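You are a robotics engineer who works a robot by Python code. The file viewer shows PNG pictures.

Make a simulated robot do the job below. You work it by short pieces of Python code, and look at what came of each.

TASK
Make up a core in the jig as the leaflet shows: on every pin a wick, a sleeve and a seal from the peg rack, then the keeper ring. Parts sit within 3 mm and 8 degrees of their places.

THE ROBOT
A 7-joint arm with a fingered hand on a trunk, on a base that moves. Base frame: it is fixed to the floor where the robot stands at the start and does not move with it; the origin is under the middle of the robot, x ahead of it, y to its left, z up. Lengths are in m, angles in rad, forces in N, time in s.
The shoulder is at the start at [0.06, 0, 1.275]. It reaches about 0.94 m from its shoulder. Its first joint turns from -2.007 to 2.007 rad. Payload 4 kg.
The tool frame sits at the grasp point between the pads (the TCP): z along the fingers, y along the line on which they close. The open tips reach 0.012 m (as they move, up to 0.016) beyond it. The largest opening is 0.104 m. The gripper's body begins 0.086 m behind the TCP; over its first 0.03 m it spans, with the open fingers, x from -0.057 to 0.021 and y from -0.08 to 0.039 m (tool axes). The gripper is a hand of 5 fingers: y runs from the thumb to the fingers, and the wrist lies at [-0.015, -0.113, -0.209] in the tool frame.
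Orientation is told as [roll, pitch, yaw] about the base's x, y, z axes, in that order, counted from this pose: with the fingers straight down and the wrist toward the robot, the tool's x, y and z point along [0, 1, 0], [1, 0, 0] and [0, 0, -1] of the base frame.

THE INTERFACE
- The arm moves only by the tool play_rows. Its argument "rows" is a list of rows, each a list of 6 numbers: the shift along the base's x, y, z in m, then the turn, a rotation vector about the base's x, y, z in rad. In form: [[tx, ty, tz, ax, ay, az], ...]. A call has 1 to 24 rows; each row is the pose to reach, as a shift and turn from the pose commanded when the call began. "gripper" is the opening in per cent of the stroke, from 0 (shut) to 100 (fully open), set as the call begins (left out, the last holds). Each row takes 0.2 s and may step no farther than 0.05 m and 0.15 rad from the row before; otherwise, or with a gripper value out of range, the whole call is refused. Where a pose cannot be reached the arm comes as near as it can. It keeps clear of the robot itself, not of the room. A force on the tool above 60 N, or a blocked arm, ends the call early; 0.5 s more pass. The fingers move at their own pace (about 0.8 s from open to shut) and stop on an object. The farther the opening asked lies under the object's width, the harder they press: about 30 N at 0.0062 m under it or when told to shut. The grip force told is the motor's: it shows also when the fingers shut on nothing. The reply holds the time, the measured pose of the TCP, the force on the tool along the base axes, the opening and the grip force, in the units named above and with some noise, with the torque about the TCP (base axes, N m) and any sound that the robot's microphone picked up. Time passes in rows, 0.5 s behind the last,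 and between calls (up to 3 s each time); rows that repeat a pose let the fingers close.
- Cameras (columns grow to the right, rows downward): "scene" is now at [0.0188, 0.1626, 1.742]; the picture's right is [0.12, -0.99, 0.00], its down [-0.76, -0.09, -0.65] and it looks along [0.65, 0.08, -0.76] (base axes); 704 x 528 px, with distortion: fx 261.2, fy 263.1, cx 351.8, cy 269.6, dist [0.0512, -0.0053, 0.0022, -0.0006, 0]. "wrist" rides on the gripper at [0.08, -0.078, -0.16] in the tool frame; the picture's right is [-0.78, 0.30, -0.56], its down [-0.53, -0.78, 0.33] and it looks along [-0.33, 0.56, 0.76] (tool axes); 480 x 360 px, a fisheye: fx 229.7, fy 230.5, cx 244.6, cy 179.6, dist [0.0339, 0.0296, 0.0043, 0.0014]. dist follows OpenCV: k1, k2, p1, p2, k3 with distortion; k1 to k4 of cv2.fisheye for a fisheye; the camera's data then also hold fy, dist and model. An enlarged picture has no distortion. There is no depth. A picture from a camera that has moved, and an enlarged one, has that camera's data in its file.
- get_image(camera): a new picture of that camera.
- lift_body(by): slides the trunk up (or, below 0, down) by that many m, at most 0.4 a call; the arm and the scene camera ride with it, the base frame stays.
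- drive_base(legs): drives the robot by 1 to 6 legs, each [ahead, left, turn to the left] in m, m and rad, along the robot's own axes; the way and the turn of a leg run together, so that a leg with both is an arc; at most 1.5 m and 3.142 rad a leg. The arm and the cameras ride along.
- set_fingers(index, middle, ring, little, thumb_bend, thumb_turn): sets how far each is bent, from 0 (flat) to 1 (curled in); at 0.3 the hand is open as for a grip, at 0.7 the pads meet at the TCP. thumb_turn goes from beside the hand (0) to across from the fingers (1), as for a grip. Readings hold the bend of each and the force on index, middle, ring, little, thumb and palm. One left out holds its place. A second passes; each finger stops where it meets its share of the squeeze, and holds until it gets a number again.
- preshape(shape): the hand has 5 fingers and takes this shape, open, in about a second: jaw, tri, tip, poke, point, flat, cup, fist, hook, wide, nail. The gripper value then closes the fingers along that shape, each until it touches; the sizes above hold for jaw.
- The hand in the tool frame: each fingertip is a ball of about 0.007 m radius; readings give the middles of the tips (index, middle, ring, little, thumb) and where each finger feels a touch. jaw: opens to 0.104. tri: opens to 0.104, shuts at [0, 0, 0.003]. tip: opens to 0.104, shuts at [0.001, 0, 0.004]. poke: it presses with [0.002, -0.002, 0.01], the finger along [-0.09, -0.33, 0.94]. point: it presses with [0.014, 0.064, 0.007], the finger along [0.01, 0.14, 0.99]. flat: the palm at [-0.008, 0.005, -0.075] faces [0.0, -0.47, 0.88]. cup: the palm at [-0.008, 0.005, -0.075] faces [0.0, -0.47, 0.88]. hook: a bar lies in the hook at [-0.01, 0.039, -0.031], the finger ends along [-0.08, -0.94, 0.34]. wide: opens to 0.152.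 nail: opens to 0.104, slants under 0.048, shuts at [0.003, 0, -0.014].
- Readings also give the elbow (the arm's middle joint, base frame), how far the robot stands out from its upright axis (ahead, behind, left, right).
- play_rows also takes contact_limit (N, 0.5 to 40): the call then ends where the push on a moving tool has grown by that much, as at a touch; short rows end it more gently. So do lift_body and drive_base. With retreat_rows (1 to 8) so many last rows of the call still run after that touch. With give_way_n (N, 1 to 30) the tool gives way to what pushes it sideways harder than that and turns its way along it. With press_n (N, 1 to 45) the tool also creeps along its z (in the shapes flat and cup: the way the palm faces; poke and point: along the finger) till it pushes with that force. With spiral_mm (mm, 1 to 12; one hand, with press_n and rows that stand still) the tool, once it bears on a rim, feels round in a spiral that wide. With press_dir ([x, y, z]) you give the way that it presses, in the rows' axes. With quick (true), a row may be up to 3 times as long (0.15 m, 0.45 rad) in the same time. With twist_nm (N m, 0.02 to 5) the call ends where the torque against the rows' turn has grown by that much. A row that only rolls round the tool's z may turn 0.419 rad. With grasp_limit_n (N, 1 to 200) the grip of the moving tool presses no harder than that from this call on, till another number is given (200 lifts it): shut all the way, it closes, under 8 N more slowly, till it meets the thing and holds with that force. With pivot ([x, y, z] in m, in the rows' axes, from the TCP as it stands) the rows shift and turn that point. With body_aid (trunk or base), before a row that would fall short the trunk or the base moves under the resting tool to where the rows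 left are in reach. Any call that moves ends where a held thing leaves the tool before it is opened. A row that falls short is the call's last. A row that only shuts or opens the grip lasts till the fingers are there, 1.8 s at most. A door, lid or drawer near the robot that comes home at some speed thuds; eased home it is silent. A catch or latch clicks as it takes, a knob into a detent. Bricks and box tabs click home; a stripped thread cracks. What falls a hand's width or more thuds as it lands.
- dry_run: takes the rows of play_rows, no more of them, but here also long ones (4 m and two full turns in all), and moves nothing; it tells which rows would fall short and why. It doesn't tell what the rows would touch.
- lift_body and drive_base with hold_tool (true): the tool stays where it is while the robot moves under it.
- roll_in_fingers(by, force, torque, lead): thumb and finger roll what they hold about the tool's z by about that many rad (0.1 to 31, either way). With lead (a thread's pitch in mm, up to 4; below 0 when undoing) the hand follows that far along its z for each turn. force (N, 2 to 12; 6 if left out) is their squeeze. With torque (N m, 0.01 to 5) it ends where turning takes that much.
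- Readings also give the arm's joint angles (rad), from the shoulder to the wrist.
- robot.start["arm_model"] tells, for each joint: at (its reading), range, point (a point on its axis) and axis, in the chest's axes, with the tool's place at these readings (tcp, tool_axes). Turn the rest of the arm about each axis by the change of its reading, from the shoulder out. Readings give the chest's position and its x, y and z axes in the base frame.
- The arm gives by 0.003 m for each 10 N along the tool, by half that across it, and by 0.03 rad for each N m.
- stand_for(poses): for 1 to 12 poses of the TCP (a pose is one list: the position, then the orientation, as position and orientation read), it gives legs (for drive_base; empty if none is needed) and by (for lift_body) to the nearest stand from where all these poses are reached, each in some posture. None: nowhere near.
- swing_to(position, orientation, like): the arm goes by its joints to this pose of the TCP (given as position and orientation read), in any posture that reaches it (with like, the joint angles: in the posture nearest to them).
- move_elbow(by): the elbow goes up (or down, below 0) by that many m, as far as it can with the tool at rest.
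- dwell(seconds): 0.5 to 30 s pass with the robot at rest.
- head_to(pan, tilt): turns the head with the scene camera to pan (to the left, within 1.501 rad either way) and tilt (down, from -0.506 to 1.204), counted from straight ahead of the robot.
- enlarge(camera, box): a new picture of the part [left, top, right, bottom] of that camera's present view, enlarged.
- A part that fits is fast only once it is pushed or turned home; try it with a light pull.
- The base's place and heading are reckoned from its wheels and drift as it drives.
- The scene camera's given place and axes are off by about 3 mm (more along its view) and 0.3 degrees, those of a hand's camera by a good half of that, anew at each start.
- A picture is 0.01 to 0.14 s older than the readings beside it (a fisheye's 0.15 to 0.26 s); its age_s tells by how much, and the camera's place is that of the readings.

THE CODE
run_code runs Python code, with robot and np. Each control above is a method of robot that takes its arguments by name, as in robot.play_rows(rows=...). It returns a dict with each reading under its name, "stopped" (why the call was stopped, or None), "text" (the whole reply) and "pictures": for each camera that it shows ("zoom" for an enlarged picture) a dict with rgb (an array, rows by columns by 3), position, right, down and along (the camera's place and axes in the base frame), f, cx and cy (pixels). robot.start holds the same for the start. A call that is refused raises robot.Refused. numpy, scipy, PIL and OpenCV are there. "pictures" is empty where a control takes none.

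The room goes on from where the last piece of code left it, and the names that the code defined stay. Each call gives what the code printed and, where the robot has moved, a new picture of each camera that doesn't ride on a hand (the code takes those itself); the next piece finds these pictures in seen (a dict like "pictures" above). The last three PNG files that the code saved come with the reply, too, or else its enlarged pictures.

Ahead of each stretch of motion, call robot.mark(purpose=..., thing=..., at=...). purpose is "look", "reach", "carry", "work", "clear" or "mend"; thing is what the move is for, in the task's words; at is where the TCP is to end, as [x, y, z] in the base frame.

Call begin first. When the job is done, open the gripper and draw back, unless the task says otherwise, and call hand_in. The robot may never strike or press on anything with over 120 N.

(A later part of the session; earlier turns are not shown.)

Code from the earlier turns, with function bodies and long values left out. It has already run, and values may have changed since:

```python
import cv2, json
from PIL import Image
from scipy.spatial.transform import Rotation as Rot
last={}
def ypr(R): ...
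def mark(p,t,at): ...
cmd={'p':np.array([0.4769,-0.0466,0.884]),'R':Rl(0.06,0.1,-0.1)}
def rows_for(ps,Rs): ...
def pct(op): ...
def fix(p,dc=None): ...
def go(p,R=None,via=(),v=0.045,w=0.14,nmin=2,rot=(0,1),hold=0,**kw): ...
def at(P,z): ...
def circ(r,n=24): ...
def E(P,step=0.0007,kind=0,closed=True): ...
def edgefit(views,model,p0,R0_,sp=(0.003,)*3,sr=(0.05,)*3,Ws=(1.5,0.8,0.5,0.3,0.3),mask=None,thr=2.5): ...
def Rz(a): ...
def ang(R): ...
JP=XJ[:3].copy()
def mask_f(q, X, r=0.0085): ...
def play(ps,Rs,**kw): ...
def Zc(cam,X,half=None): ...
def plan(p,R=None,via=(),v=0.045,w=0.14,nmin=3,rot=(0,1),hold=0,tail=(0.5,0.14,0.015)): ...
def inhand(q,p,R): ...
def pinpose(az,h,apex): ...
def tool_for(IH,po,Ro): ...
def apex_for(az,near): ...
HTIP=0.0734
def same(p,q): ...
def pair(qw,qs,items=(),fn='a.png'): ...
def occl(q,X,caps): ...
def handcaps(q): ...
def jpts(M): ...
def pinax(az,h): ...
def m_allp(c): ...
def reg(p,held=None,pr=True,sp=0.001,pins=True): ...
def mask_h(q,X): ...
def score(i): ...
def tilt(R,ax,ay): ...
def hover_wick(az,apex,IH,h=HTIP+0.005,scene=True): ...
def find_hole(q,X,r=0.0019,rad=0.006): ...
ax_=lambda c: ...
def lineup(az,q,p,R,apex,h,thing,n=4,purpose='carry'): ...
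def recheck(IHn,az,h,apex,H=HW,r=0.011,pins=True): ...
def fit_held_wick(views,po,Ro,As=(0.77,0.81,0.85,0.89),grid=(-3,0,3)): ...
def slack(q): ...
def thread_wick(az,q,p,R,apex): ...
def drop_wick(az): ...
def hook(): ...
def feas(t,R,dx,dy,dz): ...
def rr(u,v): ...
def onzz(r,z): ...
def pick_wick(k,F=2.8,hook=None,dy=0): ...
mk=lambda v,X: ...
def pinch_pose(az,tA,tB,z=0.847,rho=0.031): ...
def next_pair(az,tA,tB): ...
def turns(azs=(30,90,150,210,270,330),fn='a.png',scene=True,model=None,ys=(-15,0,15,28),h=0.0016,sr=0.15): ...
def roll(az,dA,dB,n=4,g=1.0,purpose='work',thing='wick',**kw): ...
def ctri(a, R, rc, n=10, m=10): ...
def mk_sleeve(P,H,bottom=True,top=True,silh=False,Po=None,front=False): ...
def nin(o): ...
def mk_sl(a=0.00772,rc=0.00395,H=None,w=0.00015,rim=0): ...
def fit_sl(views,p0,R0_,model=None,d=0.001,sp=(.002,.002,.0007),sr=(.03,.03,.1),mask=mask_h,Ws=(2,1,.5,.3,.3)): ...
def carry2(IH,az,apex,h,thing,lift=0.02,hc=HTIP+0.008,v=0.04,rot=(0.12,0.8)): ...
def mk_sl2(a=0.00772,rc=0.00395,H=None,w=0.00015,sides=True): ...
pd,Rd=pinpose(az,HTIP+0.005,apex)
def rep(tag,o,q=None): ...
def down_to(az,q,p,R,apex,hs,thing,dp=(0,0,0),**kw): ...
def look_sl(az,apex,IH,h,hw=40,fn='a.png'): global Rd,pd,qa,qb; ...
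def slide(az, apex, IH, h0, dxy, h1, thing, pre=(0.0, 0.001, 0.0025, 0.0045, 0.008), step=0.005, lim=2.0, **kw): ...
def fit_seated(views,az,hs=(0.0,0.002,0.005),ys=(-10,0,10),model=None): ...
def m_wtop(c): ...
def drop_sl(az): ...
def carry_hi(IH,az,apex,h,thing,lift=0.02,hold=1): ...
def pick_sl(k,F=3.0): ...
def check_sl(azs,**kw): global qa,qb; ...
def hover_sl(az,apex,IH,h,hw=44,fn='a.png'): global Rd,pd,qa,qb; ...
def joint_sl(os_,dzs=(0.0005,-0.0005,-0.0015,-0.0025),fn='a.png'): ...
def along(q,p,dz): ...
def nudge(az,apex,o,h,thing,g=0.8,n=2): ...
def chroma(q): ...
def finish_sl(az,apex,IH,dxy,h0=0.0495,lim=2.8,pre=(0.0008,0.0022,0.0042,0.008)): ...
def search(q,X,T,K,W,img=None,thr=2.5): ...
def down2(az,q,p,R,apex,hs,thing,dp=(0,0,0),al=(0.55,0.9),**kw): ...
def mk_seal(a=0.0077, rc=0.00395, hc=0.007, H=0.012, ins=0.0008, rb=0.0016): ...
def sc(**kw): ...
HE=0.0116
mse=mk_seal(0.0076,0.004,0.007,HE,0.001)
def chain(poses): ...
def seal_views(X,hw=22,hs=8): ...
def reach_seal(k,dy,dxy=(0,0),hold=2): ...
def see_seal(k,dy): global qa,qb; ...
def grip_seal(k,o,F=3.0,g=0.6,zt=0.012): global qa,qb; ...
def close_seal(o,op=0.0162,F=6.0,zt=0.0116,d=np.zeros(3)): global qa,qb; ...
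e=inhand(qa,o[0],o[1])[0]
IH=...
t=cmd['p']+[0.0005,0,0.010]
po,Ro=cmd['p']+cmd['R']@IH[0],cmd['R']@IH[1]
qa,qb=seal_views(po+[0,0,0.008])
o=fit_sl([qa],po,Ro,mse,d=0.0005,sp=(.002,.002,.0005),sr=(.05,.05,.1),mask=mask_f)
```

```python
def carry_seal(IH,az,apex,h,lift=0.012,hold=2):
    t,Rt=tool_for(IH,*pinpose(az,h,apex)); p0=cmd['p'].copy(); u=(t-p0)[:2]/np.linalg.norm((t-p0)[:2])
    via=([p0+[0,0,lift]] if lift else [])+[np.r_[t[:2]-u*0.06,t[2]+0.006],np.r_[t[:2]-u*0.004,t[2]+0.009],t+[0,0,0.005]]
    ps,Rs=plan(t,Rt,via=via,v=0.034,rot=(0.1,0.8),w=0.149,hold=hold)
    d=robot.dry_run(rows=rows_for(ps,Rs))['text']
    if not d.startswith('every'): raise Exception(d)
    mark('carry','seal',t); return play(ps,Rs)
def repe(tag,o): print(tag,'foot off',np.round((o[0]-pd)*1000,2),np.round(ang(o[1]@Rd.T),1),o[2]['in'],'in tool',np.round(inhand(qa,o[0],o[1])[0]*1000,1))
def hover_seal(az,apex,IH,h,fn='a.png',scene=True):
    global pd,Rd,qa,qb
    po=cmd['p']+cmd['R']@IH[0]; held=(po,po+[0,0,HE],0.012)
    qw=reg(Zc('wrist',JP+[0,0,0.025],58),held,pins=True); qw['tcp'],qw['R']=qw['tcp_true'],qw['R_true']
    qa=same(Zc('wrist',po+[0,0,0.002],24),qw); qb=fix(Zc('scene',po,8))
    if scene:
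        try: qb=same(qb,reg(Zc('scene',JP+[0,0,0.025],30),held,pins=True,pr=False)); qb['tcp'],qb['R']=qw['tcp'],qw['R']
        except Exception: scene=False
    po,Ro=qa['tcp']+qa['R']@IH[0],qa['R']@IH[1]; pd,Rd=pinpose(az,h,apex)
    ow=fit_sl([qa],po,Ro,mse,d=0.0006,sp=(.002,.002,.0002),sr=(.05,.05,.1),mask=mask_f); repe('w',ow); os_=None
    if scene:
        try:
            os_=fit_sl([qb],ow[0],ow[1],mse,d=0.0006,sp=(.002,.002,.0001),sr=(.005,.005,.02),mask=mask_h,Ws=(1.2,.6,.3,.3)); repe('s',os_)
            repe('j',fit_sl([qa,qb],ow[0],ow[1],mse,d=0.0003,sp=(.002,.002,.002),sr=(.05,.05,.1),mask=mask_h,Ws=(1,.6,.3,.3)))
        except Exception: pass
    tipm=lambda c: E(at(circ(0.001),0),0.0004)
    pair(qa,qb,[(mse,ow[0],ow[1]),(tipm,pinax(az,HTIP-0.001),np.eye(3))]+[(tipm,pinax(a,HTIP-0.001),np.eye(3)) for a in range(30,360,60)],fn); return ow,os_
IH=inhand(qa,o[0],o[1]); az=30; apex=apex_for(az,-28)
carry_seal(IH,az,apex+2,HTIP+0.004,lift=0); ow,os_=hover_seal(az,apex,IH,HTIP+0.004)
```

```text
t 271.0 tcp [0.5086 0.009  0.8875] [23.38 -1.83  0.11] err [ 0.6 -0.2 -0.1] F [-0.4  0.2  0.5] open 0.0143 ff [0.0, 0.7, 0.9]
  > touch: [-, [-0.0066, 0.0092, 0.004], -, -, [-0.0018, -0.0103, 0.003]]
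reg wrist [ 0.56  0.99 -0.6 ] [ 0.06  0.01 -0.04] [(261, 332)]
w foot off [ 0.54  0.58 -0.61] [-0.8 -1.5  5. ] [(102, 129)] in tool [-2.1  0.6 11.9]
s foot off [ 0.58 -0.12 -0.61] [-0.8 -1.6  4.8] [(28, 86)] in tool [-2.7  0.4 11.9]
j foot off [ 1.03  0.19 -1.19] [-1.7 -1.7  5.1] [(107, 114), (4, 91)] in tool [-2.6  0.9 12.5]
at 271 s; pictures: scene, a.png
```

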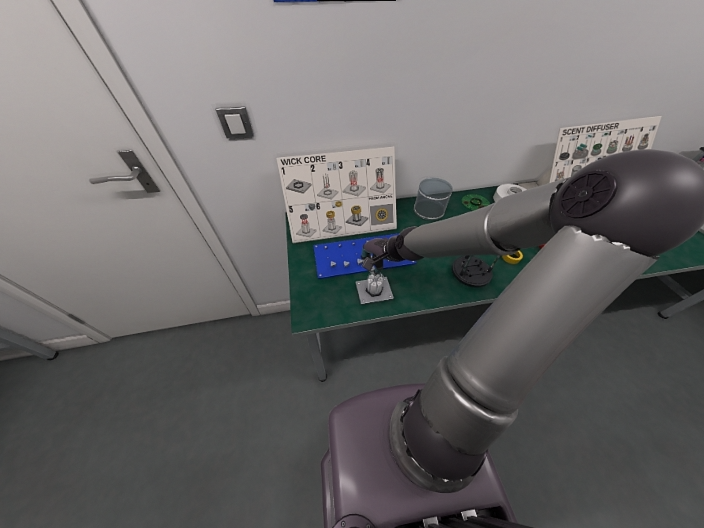

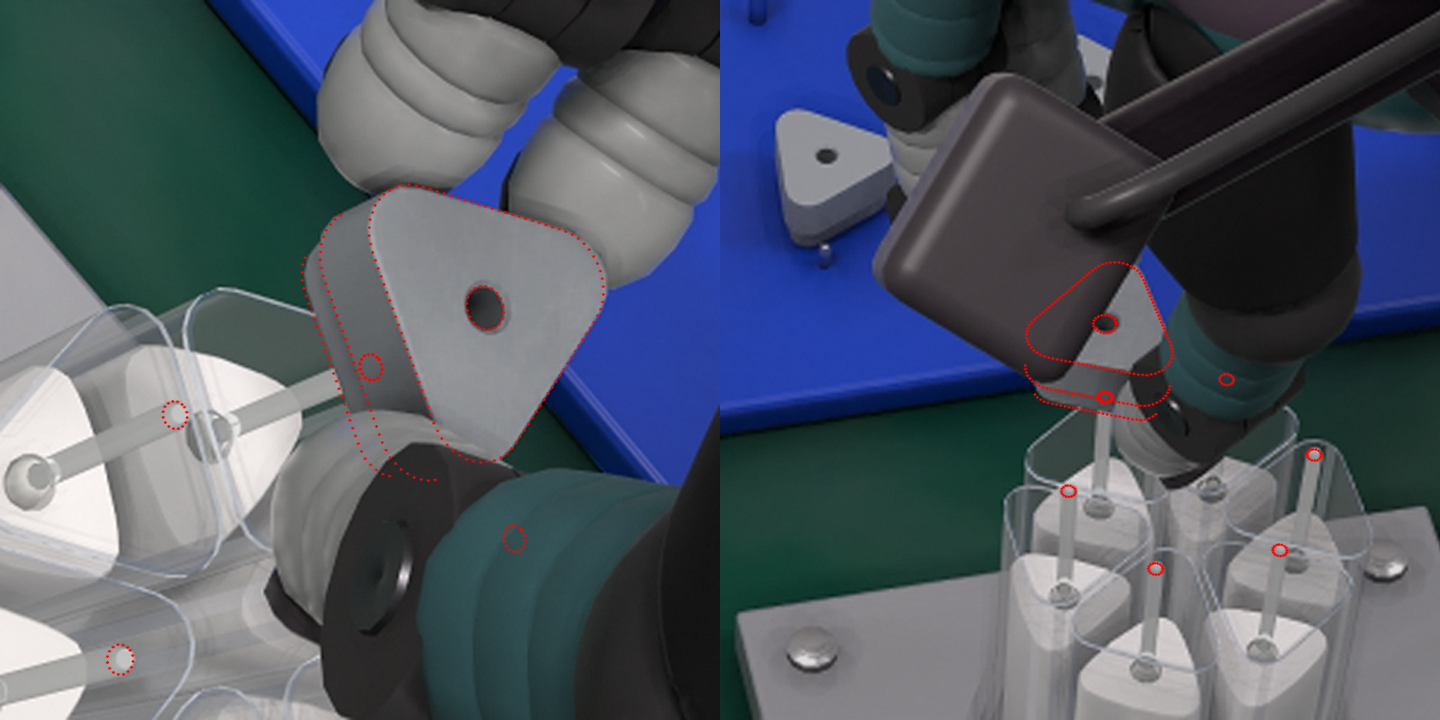

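```python
def thread_seal(az,apex,o,h1,dxy,lim=2.5,gr=0.7):
    IHn=inhand(qa,o[0],o[1]); b=cmd['p']+cmd['R']@IHn[0]; h0=o[0][2]-pinax(az,0)[2]
    rv=Rot.from_matrix(pinpose(az,h0,apex)[1]@o[1].T).as_rotvec()*gr
    hs=[h0-0.0012,HTIP+0.0005,HTIP-0.001,HTIP-0.003]; n=int(np.ceil((hs[-1]-h1)/0.004)); hs+=list(np.linspace(hs[-1],h1,n+1)[1:])+[h1]
    ps=[];Rs=[]
    for i,h in enumerate(hs):
        a=0.75 if i==0 else 1; R_=Rot.from_rotvec(rv*a).as_matrix()@cmd['R']; ps.append(b+np.r_[dxy,0]*a+pinax(az,h)-pinax(az,h0)-R_@IHn[0]); Rs.append(R_)
    mark('carry','seal',ps[-1]); r=play(ps,Rs,contact_limit=lim); return r,IHn
r,IH=thread_seal(az,apex+2,ow,0.0595,[-0.0003,-0.0002]); ow,os_=hover_seal(az,apex,IH,0.0595)
```

```text
t 272.9 tcp [0.5082 0.0075 0.8709] [21.43 -0.86  1.03] err [ 0.6 -1.1  0.5] F [ 0.4 -0.1  0.8] open 0.0137 ff [0.4, 0.9, 0.6]
  > touch: [[0.0072, 0.0072, 0.0043], [-0.0067, 0.0096, 0.0041], -, -, [-0.002, -0.0093, 0.0029]]
reg wrist [-0.03  0.52  2.05] [ 0.12 -0.02  0.03] [(254, 308)]
w foot off [ 0.17 -0.03  2.64] [1.4 0.1 2.7] [(113, 128)] in tool [-2.2  1.1 12. ]
s foot off [-0.59  0.    2.64] [1.4 0.1 2.7] [(40, 87)] in tool [-1.9  0.4 12. ]
j foot off [ 0.4  -0.13  2.25] [1.5 0.2 3. ] [(108, 117), (9, 86)] in tool [-2.4  1.3 12.4]
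at 273 s; pictures: scene, a.png
```

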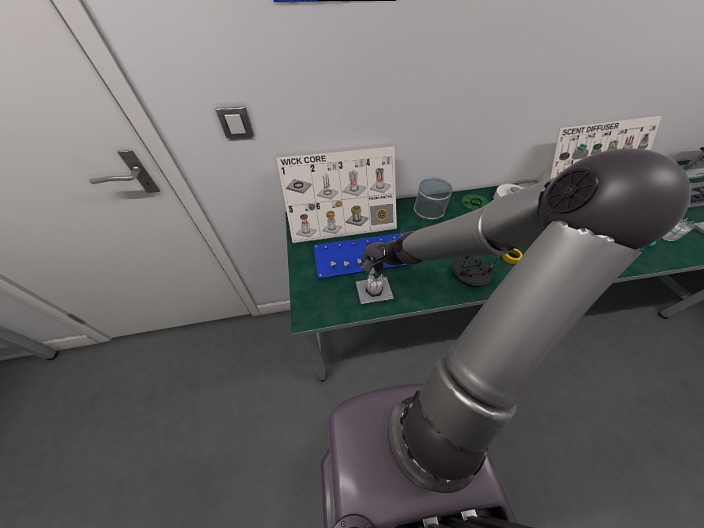

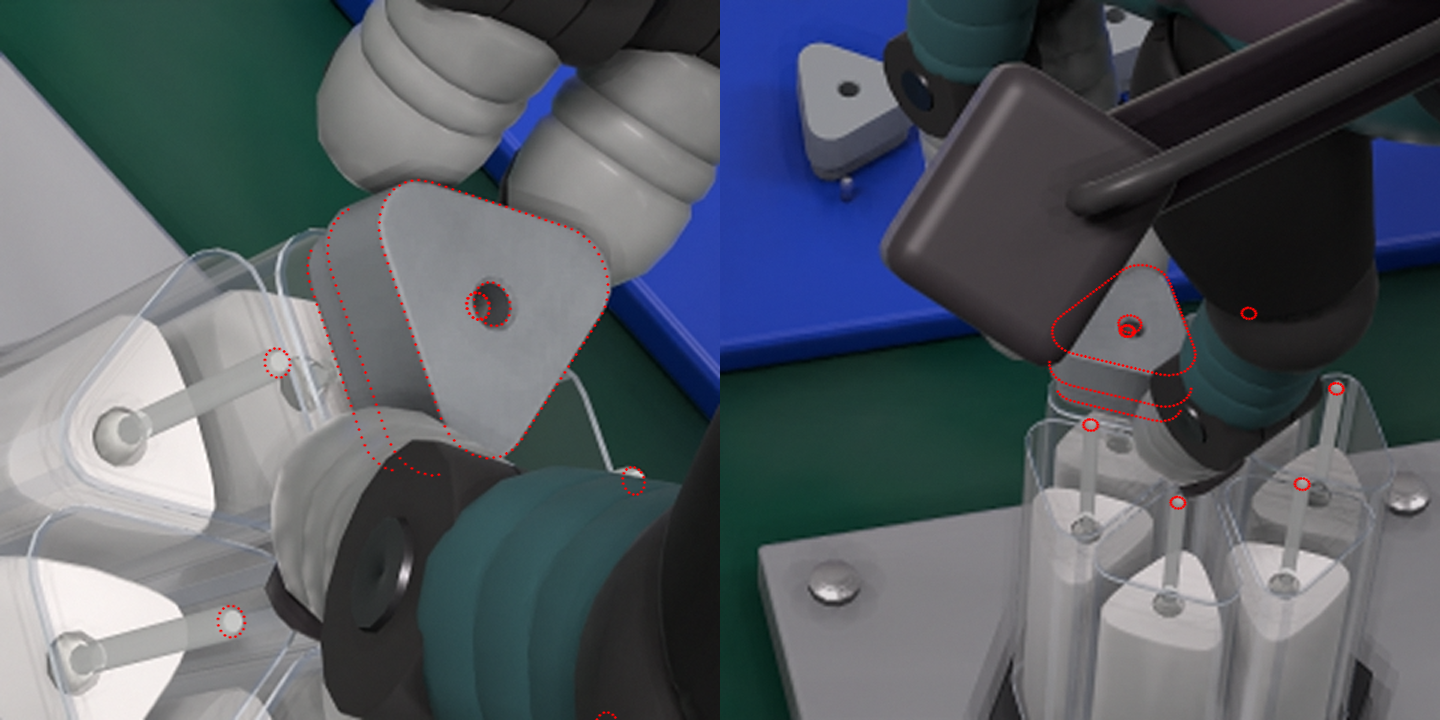

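```python
p0=cmd['p'].copy(); d=pinax(az,0.059)-pinax(az,0.0615); mark('carry','seal',p0+d)
play([p0+d*0.6,p0+d],[cmd['R']]*2,contact_limit=2.5)
SED={}
def fit_seal_on(views,az,hs=(0.0565,0.059,0.0615),ys=(-6,2,10)):
    apex=apex_for(az,92); out=[]
    def mk(q,X): return occl(q,X,handcaps(q)+[(pinax(a,0.0635),pinax(a,0.0636),0.0075) for a in SED if a!=az])
    for h in hs:
        pd_,Rd_=pinpose(az,h,apex)
        out+=[edgefit(views,mse,pd_,Rd_@Rz(a),sp=(.0005,.0005,.002),sr=(.04,.04,.2),Ws=(1.2,.8,.5,.3,.3),thr=1.5,mask=mk) for a in ys]
    p,R,i=max(out,key=nin); h=p[2]-pinax(az,0)[2]; pd_,Rd_=pinpose(az,h,apex)
    print('seal',az,'foot height',round(h*1000,1),'off',np.round((p-pd_)[:2]*1000,1),'turn',np.round(ang(Rd_.T@R),1),i['in']); SED[az]=(p,R); return p,R
def check_seal(azs,scene=True,hw=30,**kw):
    global qa,qb
    qw=reg(Zc('wrist',JP+[0,0,0.025],58),pins=True,pr=False); qw['tcp'],qw['R']=qw['tcp_true'],qw['R_true']; qa=same(Zc('wrist',JP+[0,0,0.058],hw),qw); qb=fix(Zc('scene',JP+[0,0,0.05],10))
    if scene:
        qb=same(qb,reg(Zc('scene',JP+[0,0,0.025],30),pins=True,pr=False)); qb['tcp'],qb['R']=qw['tcp'],qw['R']
    it=[]
    for a in azs:
        try: it.append((mse,*fit_seal_on([qa,qb] if scene else [qa],a,**kw)))
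        except ValueError: print(a,'hidden')
    pair(qa,qb,it); pair(qa,qb,[],'b.png')
def drop_seal(az,z=0.886):
    p0=cmd['p'].copy(); t=np.r_[p0[:2],z]; mark('clear','seal',t)
    play([p0]+[p0+(t-p0)*s for s in (0.15,0.6,0.92,1,1)],[cmd['R']]*6,gripper=pct(0.022))
drop_seal(az); check_seal([30])
```

```text
STOPPED stopped in row 2: the force on the tool changed by as much as was asked; the commanded pose now lies on the row's line, as far along as the tool got
t 273.9 tcp [0.5082 0.0079 0.8708] [21.31 -0.8   1.15] err [ 0.6 -0.8  0.6] F [ 0.8 -0.6 -0.1] open 0.0137 ff [0.2, 1.0, 0.9]
  > touch: [-, [-0.0067, 0.0097, 0.0038], -, -, [-0.0005, -0.0119, 0.006]]
t 276.0 tcp [0.5075 0.0103 0.885 ] [21.31 -0.92  1.15] err [-0.2  1.6 -1. ] F [ 0.1  0.1 -0.3] open 0.0209 ff [0.0, 0.0, 0.0]
seal 30 foot height 57.1 off [-0.3  0.3] turn [ 1.6 -1.3  3.8] [(105, 141), (86, 113)]
at 276 s; pictures: scene, a.png, b.png
```

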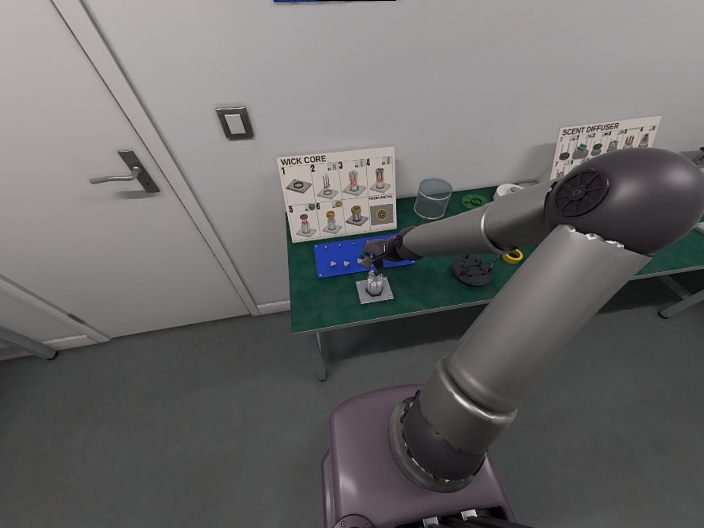

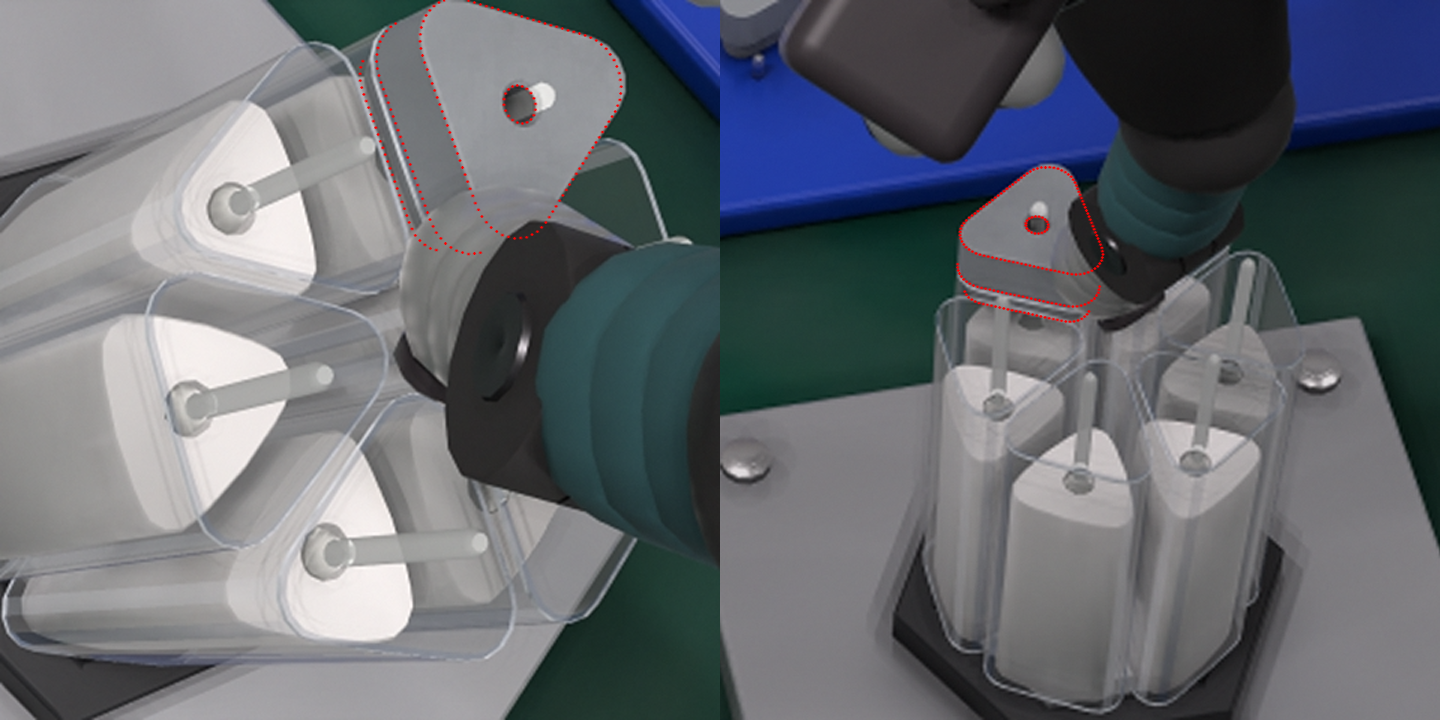

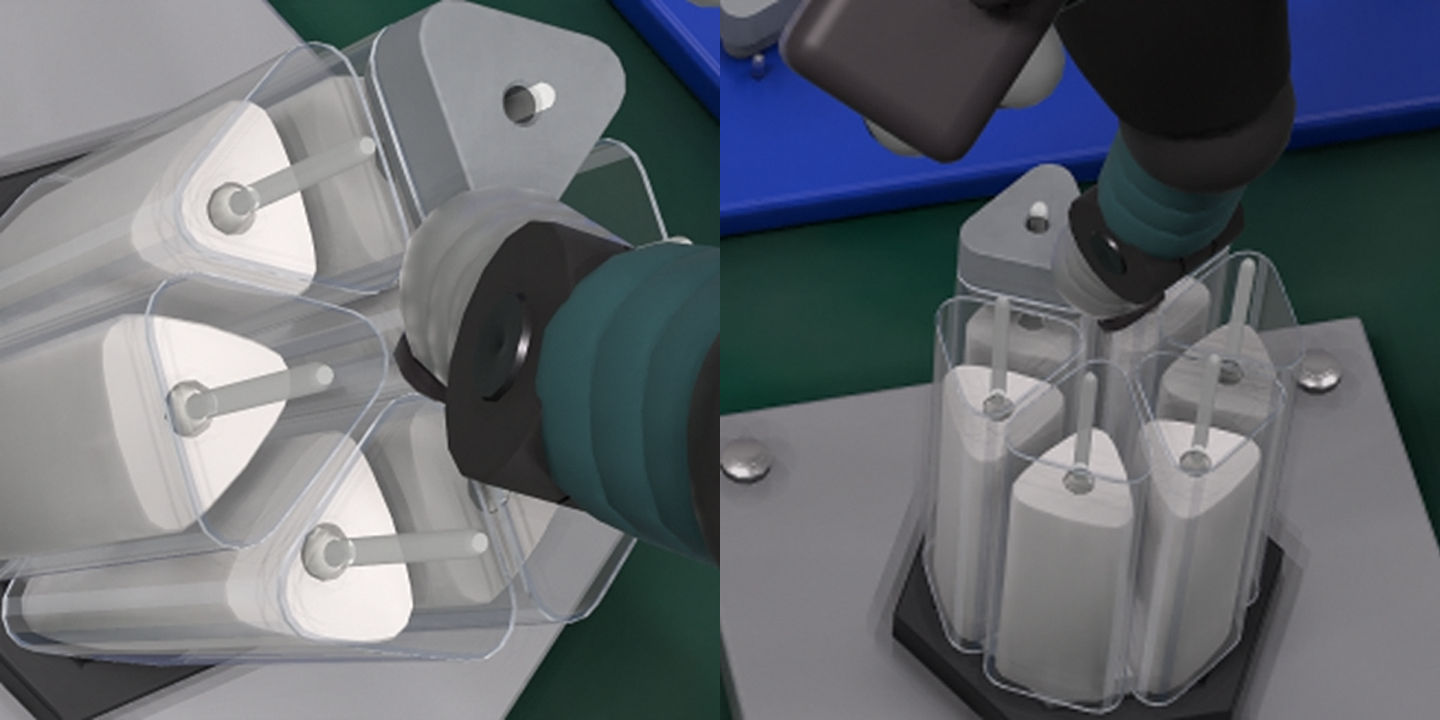

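```python
X=pinax(30,0.061); a_=Zc('wrist',X,12); b_=Zc('scene',X,4)
Image.fromarray(np.hstack([cv2.resize(a_['rgb'],(720,720),interpolation=cv2.INTER_CUBIC),cv2.resize(b_['rgb'][164:364,252:452],(720,720),interpolation=cv2.INTER_CUBIC)])).save('a.png')
```

```text
at 276 s; pictures: a.png
```

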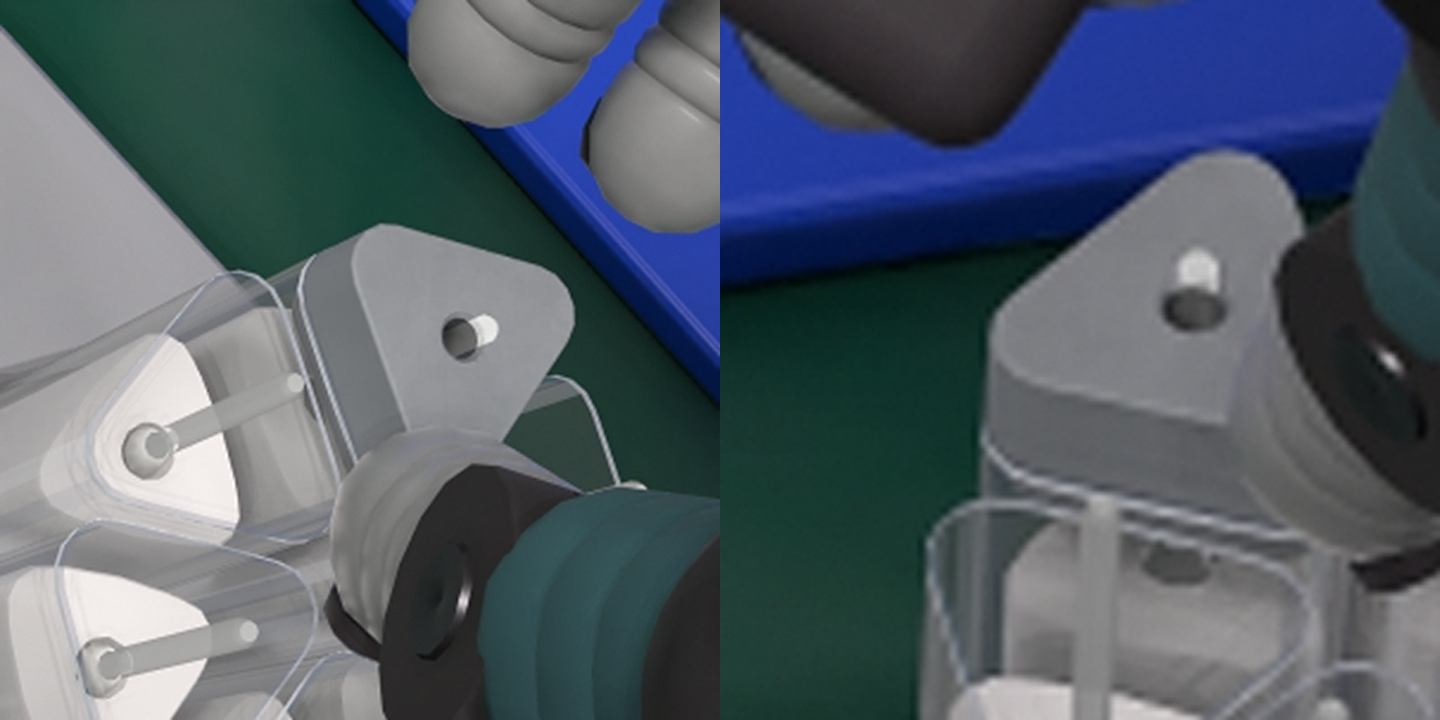

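```python
print(np.round(cmd['p'],4),np.round(ypr(cmd['R']),1),last['time_s'],last['opening'],last['shape'],list(SED))
NE=np.array([0.0,0.0016]); ZE=0.8011
k=2; o=reach_seal(k,60); print([last['fingertips'][i] for i in (0,1,4)])
```

```text
[0.5076 0.0087 0.886 ] [21.3 -1.   1. ] 276.0 0.0209 tri [30]
t 279.2 tcp [0.6173 0.0276 0.8007] [87.38  0.11  0.06] err [-0.5  0.8 -0.4] F [-0.   0.1  1.2] open 0.0236 ff [0.0, 0.4, 1.9]
  > touch: [-, [-0.0125, 0.0178, 0.0128], -, -, [0.0026, -0.0243, 0.0115]]
seal foot in tool [ 0.1  1.1 11.7] yaw 0.2 [(152, 191)] sd [0.22 0.2  0.43 0.26 0.25 0.44]
[[0.0094, 0.0201, 0.0041], [-0.0088, 0.0188, 0.0044], [-0.0009, -0.021, 0.0031]]
at 279 s; pictures: scene, a.png
```

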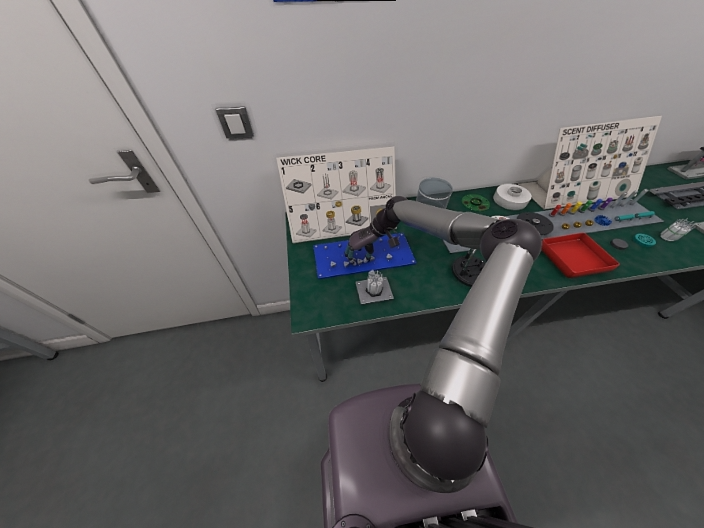

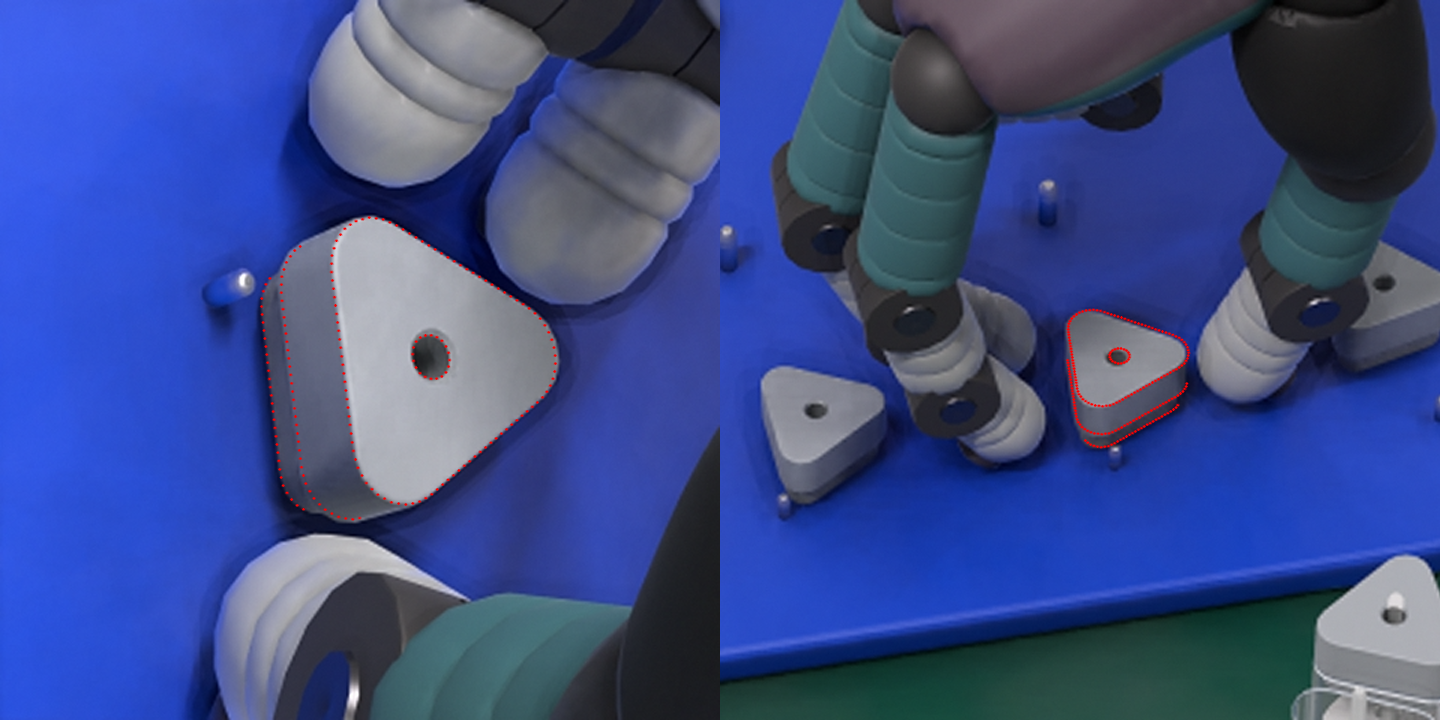

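```python
ZE=0.8023
t=cmd['p']+[0,0,0.0013]; mark('reach','seal',t); play([t]*2,[cmd['R']]*2)
o=see_seal(k,60); e=inhand(qa,o[0],o[1])[0]
if abs(e[0])<0.0014 and max(last['finger forces'])<0.3: IH=close_seal(o,op=0.0153,F=3.5,zt=e[2])
```

```text
t 280.1 tcp [0.6174 0.028  0.8015] [87.38  0.11  0.06] err [-0.4  1.2 -0.9] F [-0.3  0.2 -0.3] open 0.0241 ff [0.0, 0.1, 0.0]
seal foot in tool [-0.2  1.2 12.6] yaw 0.2 [(148, 186)] sd [0.23 0.21 0.44 0.26 0.25 0.44]
t 281.4 tcp [0.6174 0.028  0.8015] [87.38  0.11  0.06] err [-0.4  1.2 -0.9] F [-0.  -0.2 -0.1] open 0.0163 ff [1.6, 1.3, 2.7]
  > touch: [[0.0072, 0.0096, 0.0027], [-0.0058, 0.0091, 0.0038], -, -, [0.0007, -0.0093, 0.0036]]
[[0.0078, 0.0153, 0.0039], [-0.0089, 0.014, 0.0044], [0.0004, -0.0162, 0.0024]]
held [-0.5  2.7 12.5] turn [-1.4 -0.4 26.9] [(98, 135)] sd [0.3  0.33 0.59 1.03 0.66 0.89]
at 281 s; pictures: scene, a.png
```

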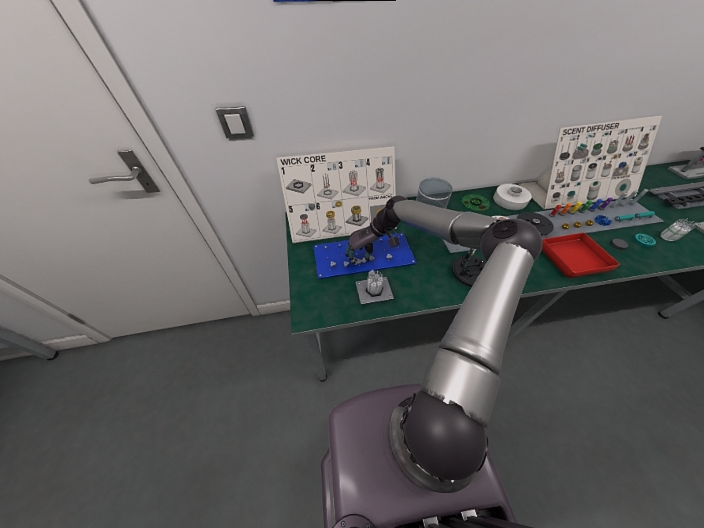

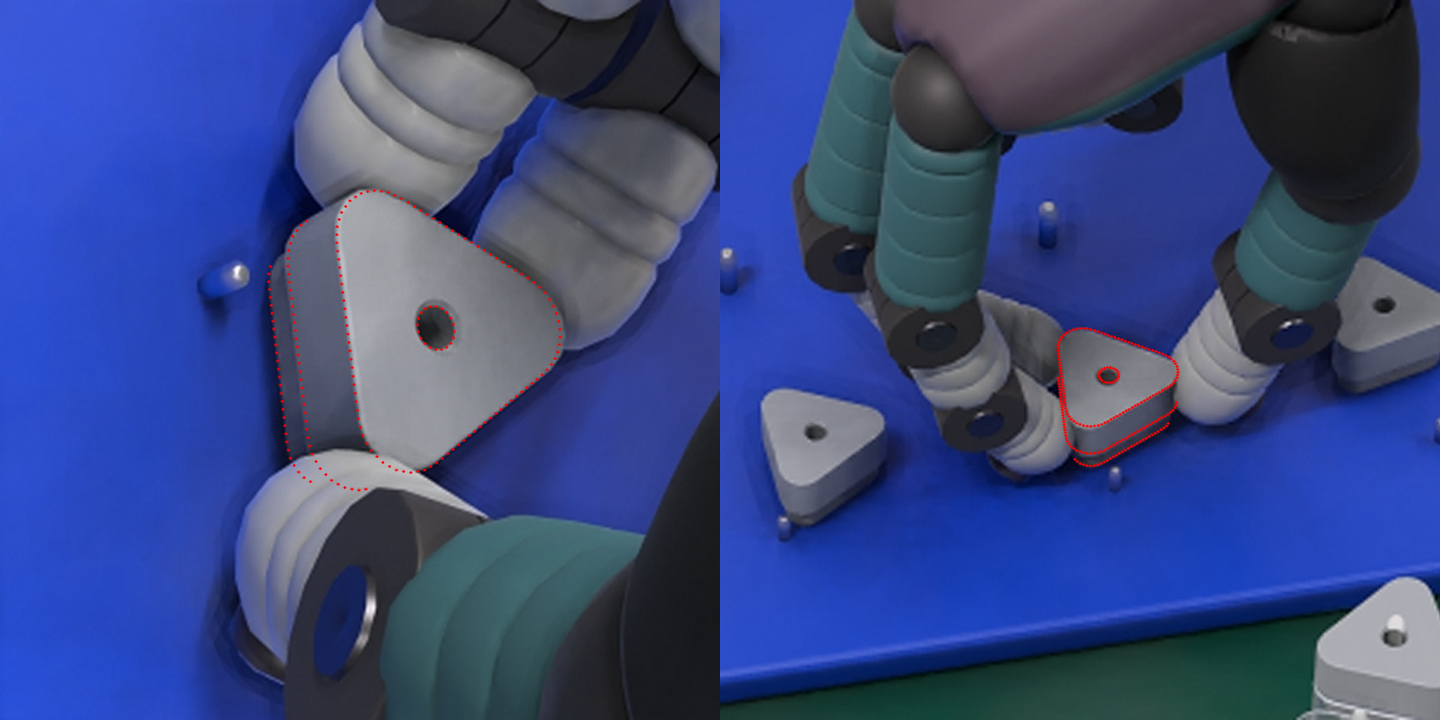

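```python
az=90; apex=apex_for(az,32)
carry_seal(IH,az,apex+1.5,HTIP+0.004); ow,os_=hover_seal(az,apex,IH,HTIP+0.004)
```

```text
t 284.2 tcp [0.4947 0.012  0.8892] [94.37  0.34  1.26] err [ 0.6 -1.6  1. ] F [0.2 0.7 0.5] open 0.015 ff [0.4, 0.5, 0.9]
  > touch: [[0.007, 0.0085, 0.004], [-0.0064, 0.009, 0.004], -, -, [0.0005, -0.0103, 0.0038]]
reg wrist [-0.7  -0.78  1.47] [-0.01  0.04 -0.06] [(248, 324)]
w foot off [-0.56 -1.87  1.47] [-1.6 -2.2  1.3] [(112, 138)] in tool [-0.5  1.6 12.5]
s foot off [-0.4  -3.29  1.47] [-1.6 -2.2  1.2] [(79, 174)] in tool [-0.5  0.1 12.5]
j foot off [-0.81 -2.54  2.43] [-2.6 -2.9  1.1] [(116, 128), (38, 182)] in tool [-0.1  0.9 11.6]
at 284 s; pictures: scene, a.png
```

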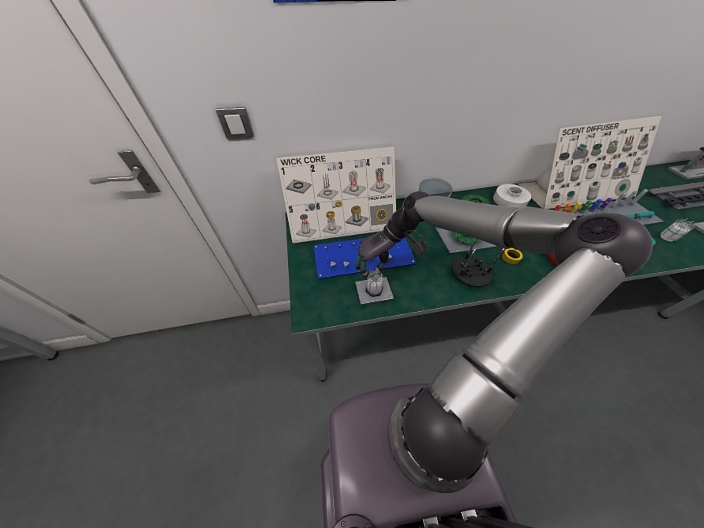

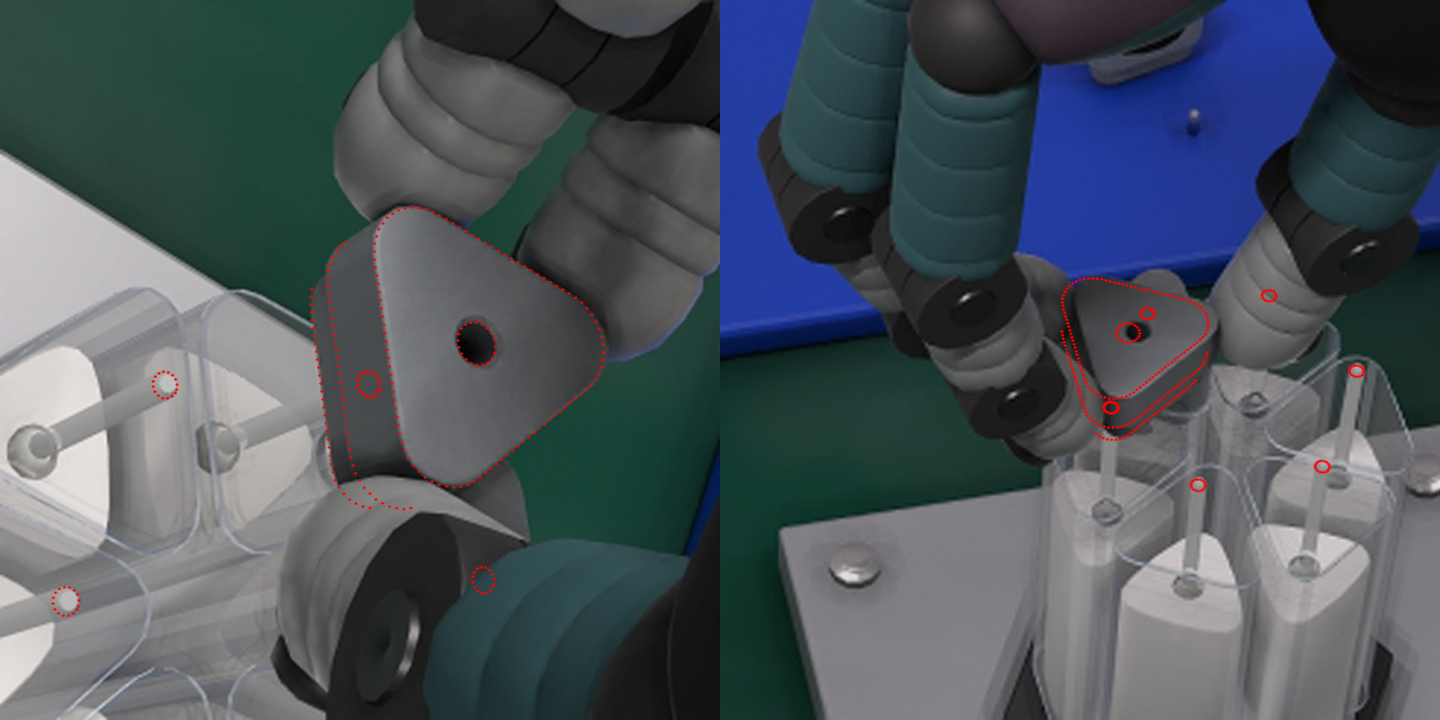

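```python
def settle_seal(az,apex,o,h,dxy,gr=0.7):
    IHn=inhand(qa,o[0],o[1]); b=cmd['p']+cmd['R']@IHn[0]; h0=o[0][2]-pinax(az,0)[2]
    rv=Rot.from_matrix(pinpose(az,h0,apex)[1]@o[1].T).as_rotvec()*gr; ps=[];Rs=[]
    for a,z in ((0.6,0.35),(1,0.8),(1,1),(1,1),(1,1)):
        R_=Rot.from_rotvec(rv*a).as_matrix()@cmd['R']; ps.append(b+np.r_[dxy,0]*a+[0,0,(h-h0)*z]-R_@IHn[0]); Rs.append(R_)
    mark('carry','seal',ps[-1]); play(ps,Rs); return IHn
IH=settle_seal(az,apex+1.5,ow,HTIP+0.0022,[0.0004,0.0007]); ow,os_=hover_seal(az,apex,IH,HTIP+0.002)
```

```text
t 285.3 tcp [0.495  0.013  0.8823] [94.25 -0.57  2.58] err [ 0.2 -1.1 -2.6] F [ 0.2  0.3 -0.1] open 0.015 ff [0.3, 0.5, 0.7]
  > touch: [[0.0069, 0.0088, 0.0036], [-0.0064, 0.0093, 0.0038], -, -, [0.0009, -0.0096, 0.0036]]
reg wrist [-1.08 -1.64 -0.89] [-0.13 -0.07 -0.1 ] [(214, 317)]
w foot off [-0.61 -1.93 -2.19] [-1.2 -1.3  0.9] [(108, 138)] in tool [-0.5  1.5 12.5]
s foot off [-0.12 -3.09 -2.19] [-1.2 -1.3  0.9] [(80, 171)] in tool [-0.9  0.3 12.5]
j foot off [-1.04 -2.88 -0.68] [-1.8 -1.9  0.9] [(117, 128), (80, 186)] in tool [ 0.   0.6 11. ]
at 285 s; pictures: scene, a.png
```

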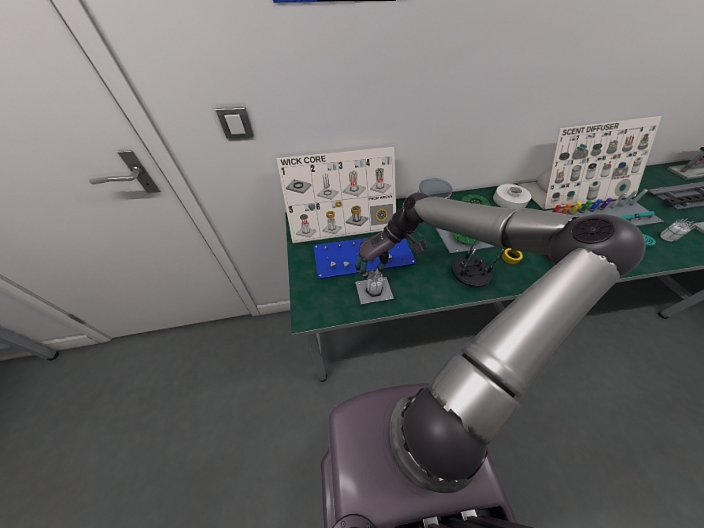

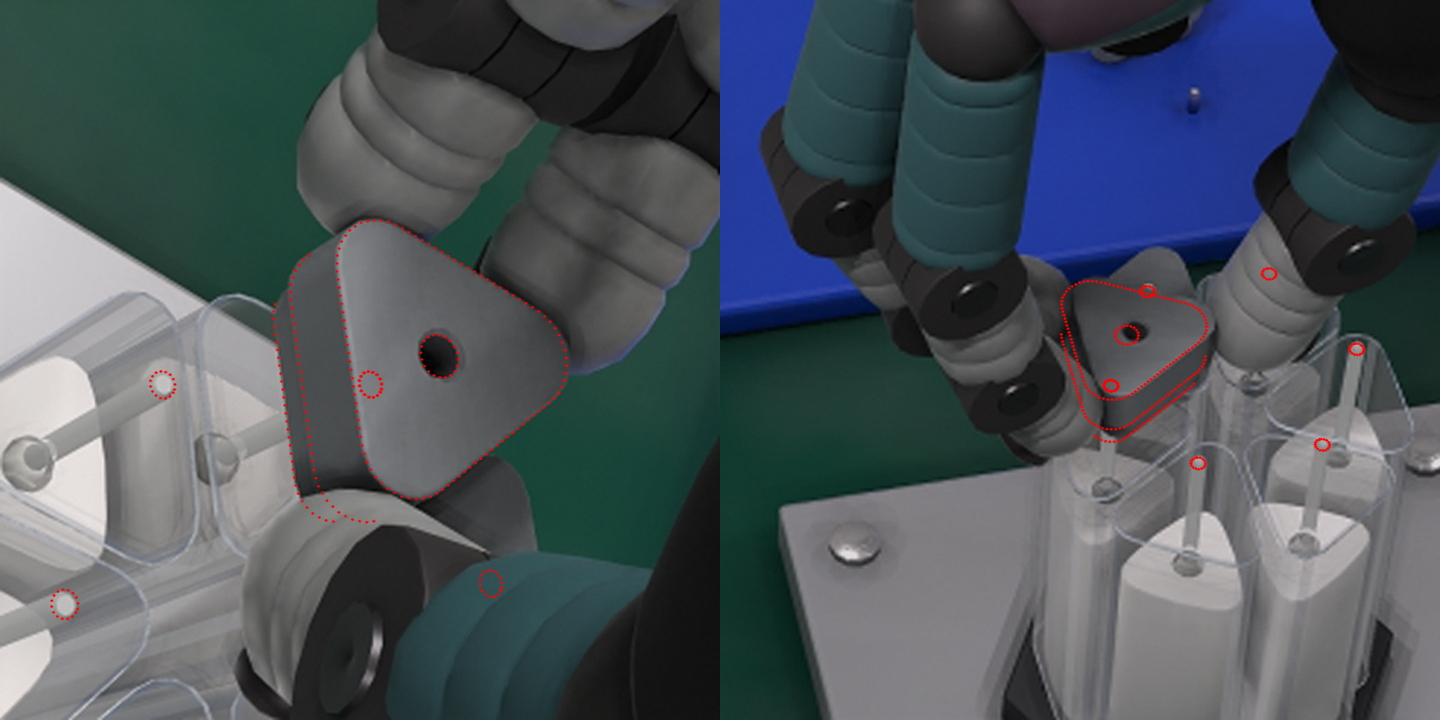

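```python
def hover_seal(az,apex,IH,h,fn='a.png',scene=True):
    global pd,Rd,qa,qb
    po=cmd['p']+cmd['R']@IH[0]; held=(po,po+[0,0,HE],0.012)
    qw=reg(Zc('wrist',JP+[0,0,0.025],58),held,pins=True); qw['tcp'],qw['R']=qw['tcp_true'],qw['R_true']
    qa=same(Zc('wrist',po+[0,0,0.002],24),qw); qb=fix(Zc('scene',po,8))
    if scene:
        try: qb=same(qb,reg(Zc('scene',JP+[0,0,0.025],30),held,pins=True,pr=False)); qb['tcp'],qb['R']=qw['tcp'],qw['R']
        except Exception: scene=False
    po,Ro=qa['tcp']+qa['R']@IH[0],qa['R']@IH[1]; pd,Rd=pinpose(az,h,apex)
    ow=fit_sl([qa],po,Ro,mse,d=0.0006,sp=(.002,.002,.0002),sr=(.05,.05,.1),mask=mask_f); repe('w',ow); oj=ow
    if scene:
        try:
            out=[edgefit([qa,qb],mse,along(qa,ow[0],dz),ow[1],sp=(.002,.002,.002),sr=(.05,.05,.1),mask=mask_h,Ws=(1,.6,.3,.3),thr=1.2) for dz in (-0.0015,-0.0005,0.0005,0.0015)]
            out.sort(key=lambda o:-nin(o)); oj=out[0]; repe('j',oj); repe('j2',out[1])
        except Exception: pass
    tipm=lambda c: E(at(circ(0.001),0),0.0004)
    pair(qa,qb,[(mse,oj[0],oj[1])]+[(tipm,pinax(a,HTIP-0.001),np.eye(3)) for a in range(30,360,60)],fn); return ow,oj
oj=fit_sl([qa,qb],ow[0],ow[1],mse,d=0.0003,sp=(.002,.002,.002),sr=(.05,.05,.1),mask=mask_h,Ws=(1,.6,.3,.3))
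IH=settle_seal(az,apex+1.5,oj,HTIP+0.0016,[0.0006,0.0017],gr=0.0); ow,oj=hover_seal(az,apex,IH,HTIP+0.002)
```

```text
t 286.4 tcp [0.4953 0.0151 0.8846] [94.25 -0.57  2.58] err [-0.1 -0.7 -0.6] F [0.6 0.3 0.1] open 0.015 ff [0.4, 0.4, 0.9]
  > touch: [[0.007, 0.0088, 0.0042], [-0.0062, 0.0087, 0.0038], -, -, [0.001, -0.0103, 0.0045]]
reg wrist [-0.62 -1.08 -1.13] [-0.14 -0.08 -0.09] [(241, 332)]
w foot off [ 0.06 -0.64 -0.69] [-2.7 -2.3  0.4] [(134, 146)] in tool [-0.   0.5 11. ]
j foot off [-0.06 -0.96 -0.14] [-2.3 -2.3  0.6] [(104, 125), (40, 193)] in tool [ 0.2  0.2 10.5]
j2 foot off [-0.07 -0.96 -0.13] [-2.3 -2.2  0.6] [(104, 125), (39, 193)] in tool [ 0.2  0.2 10.5]
at 286 s; pictures: scene, a.png
```

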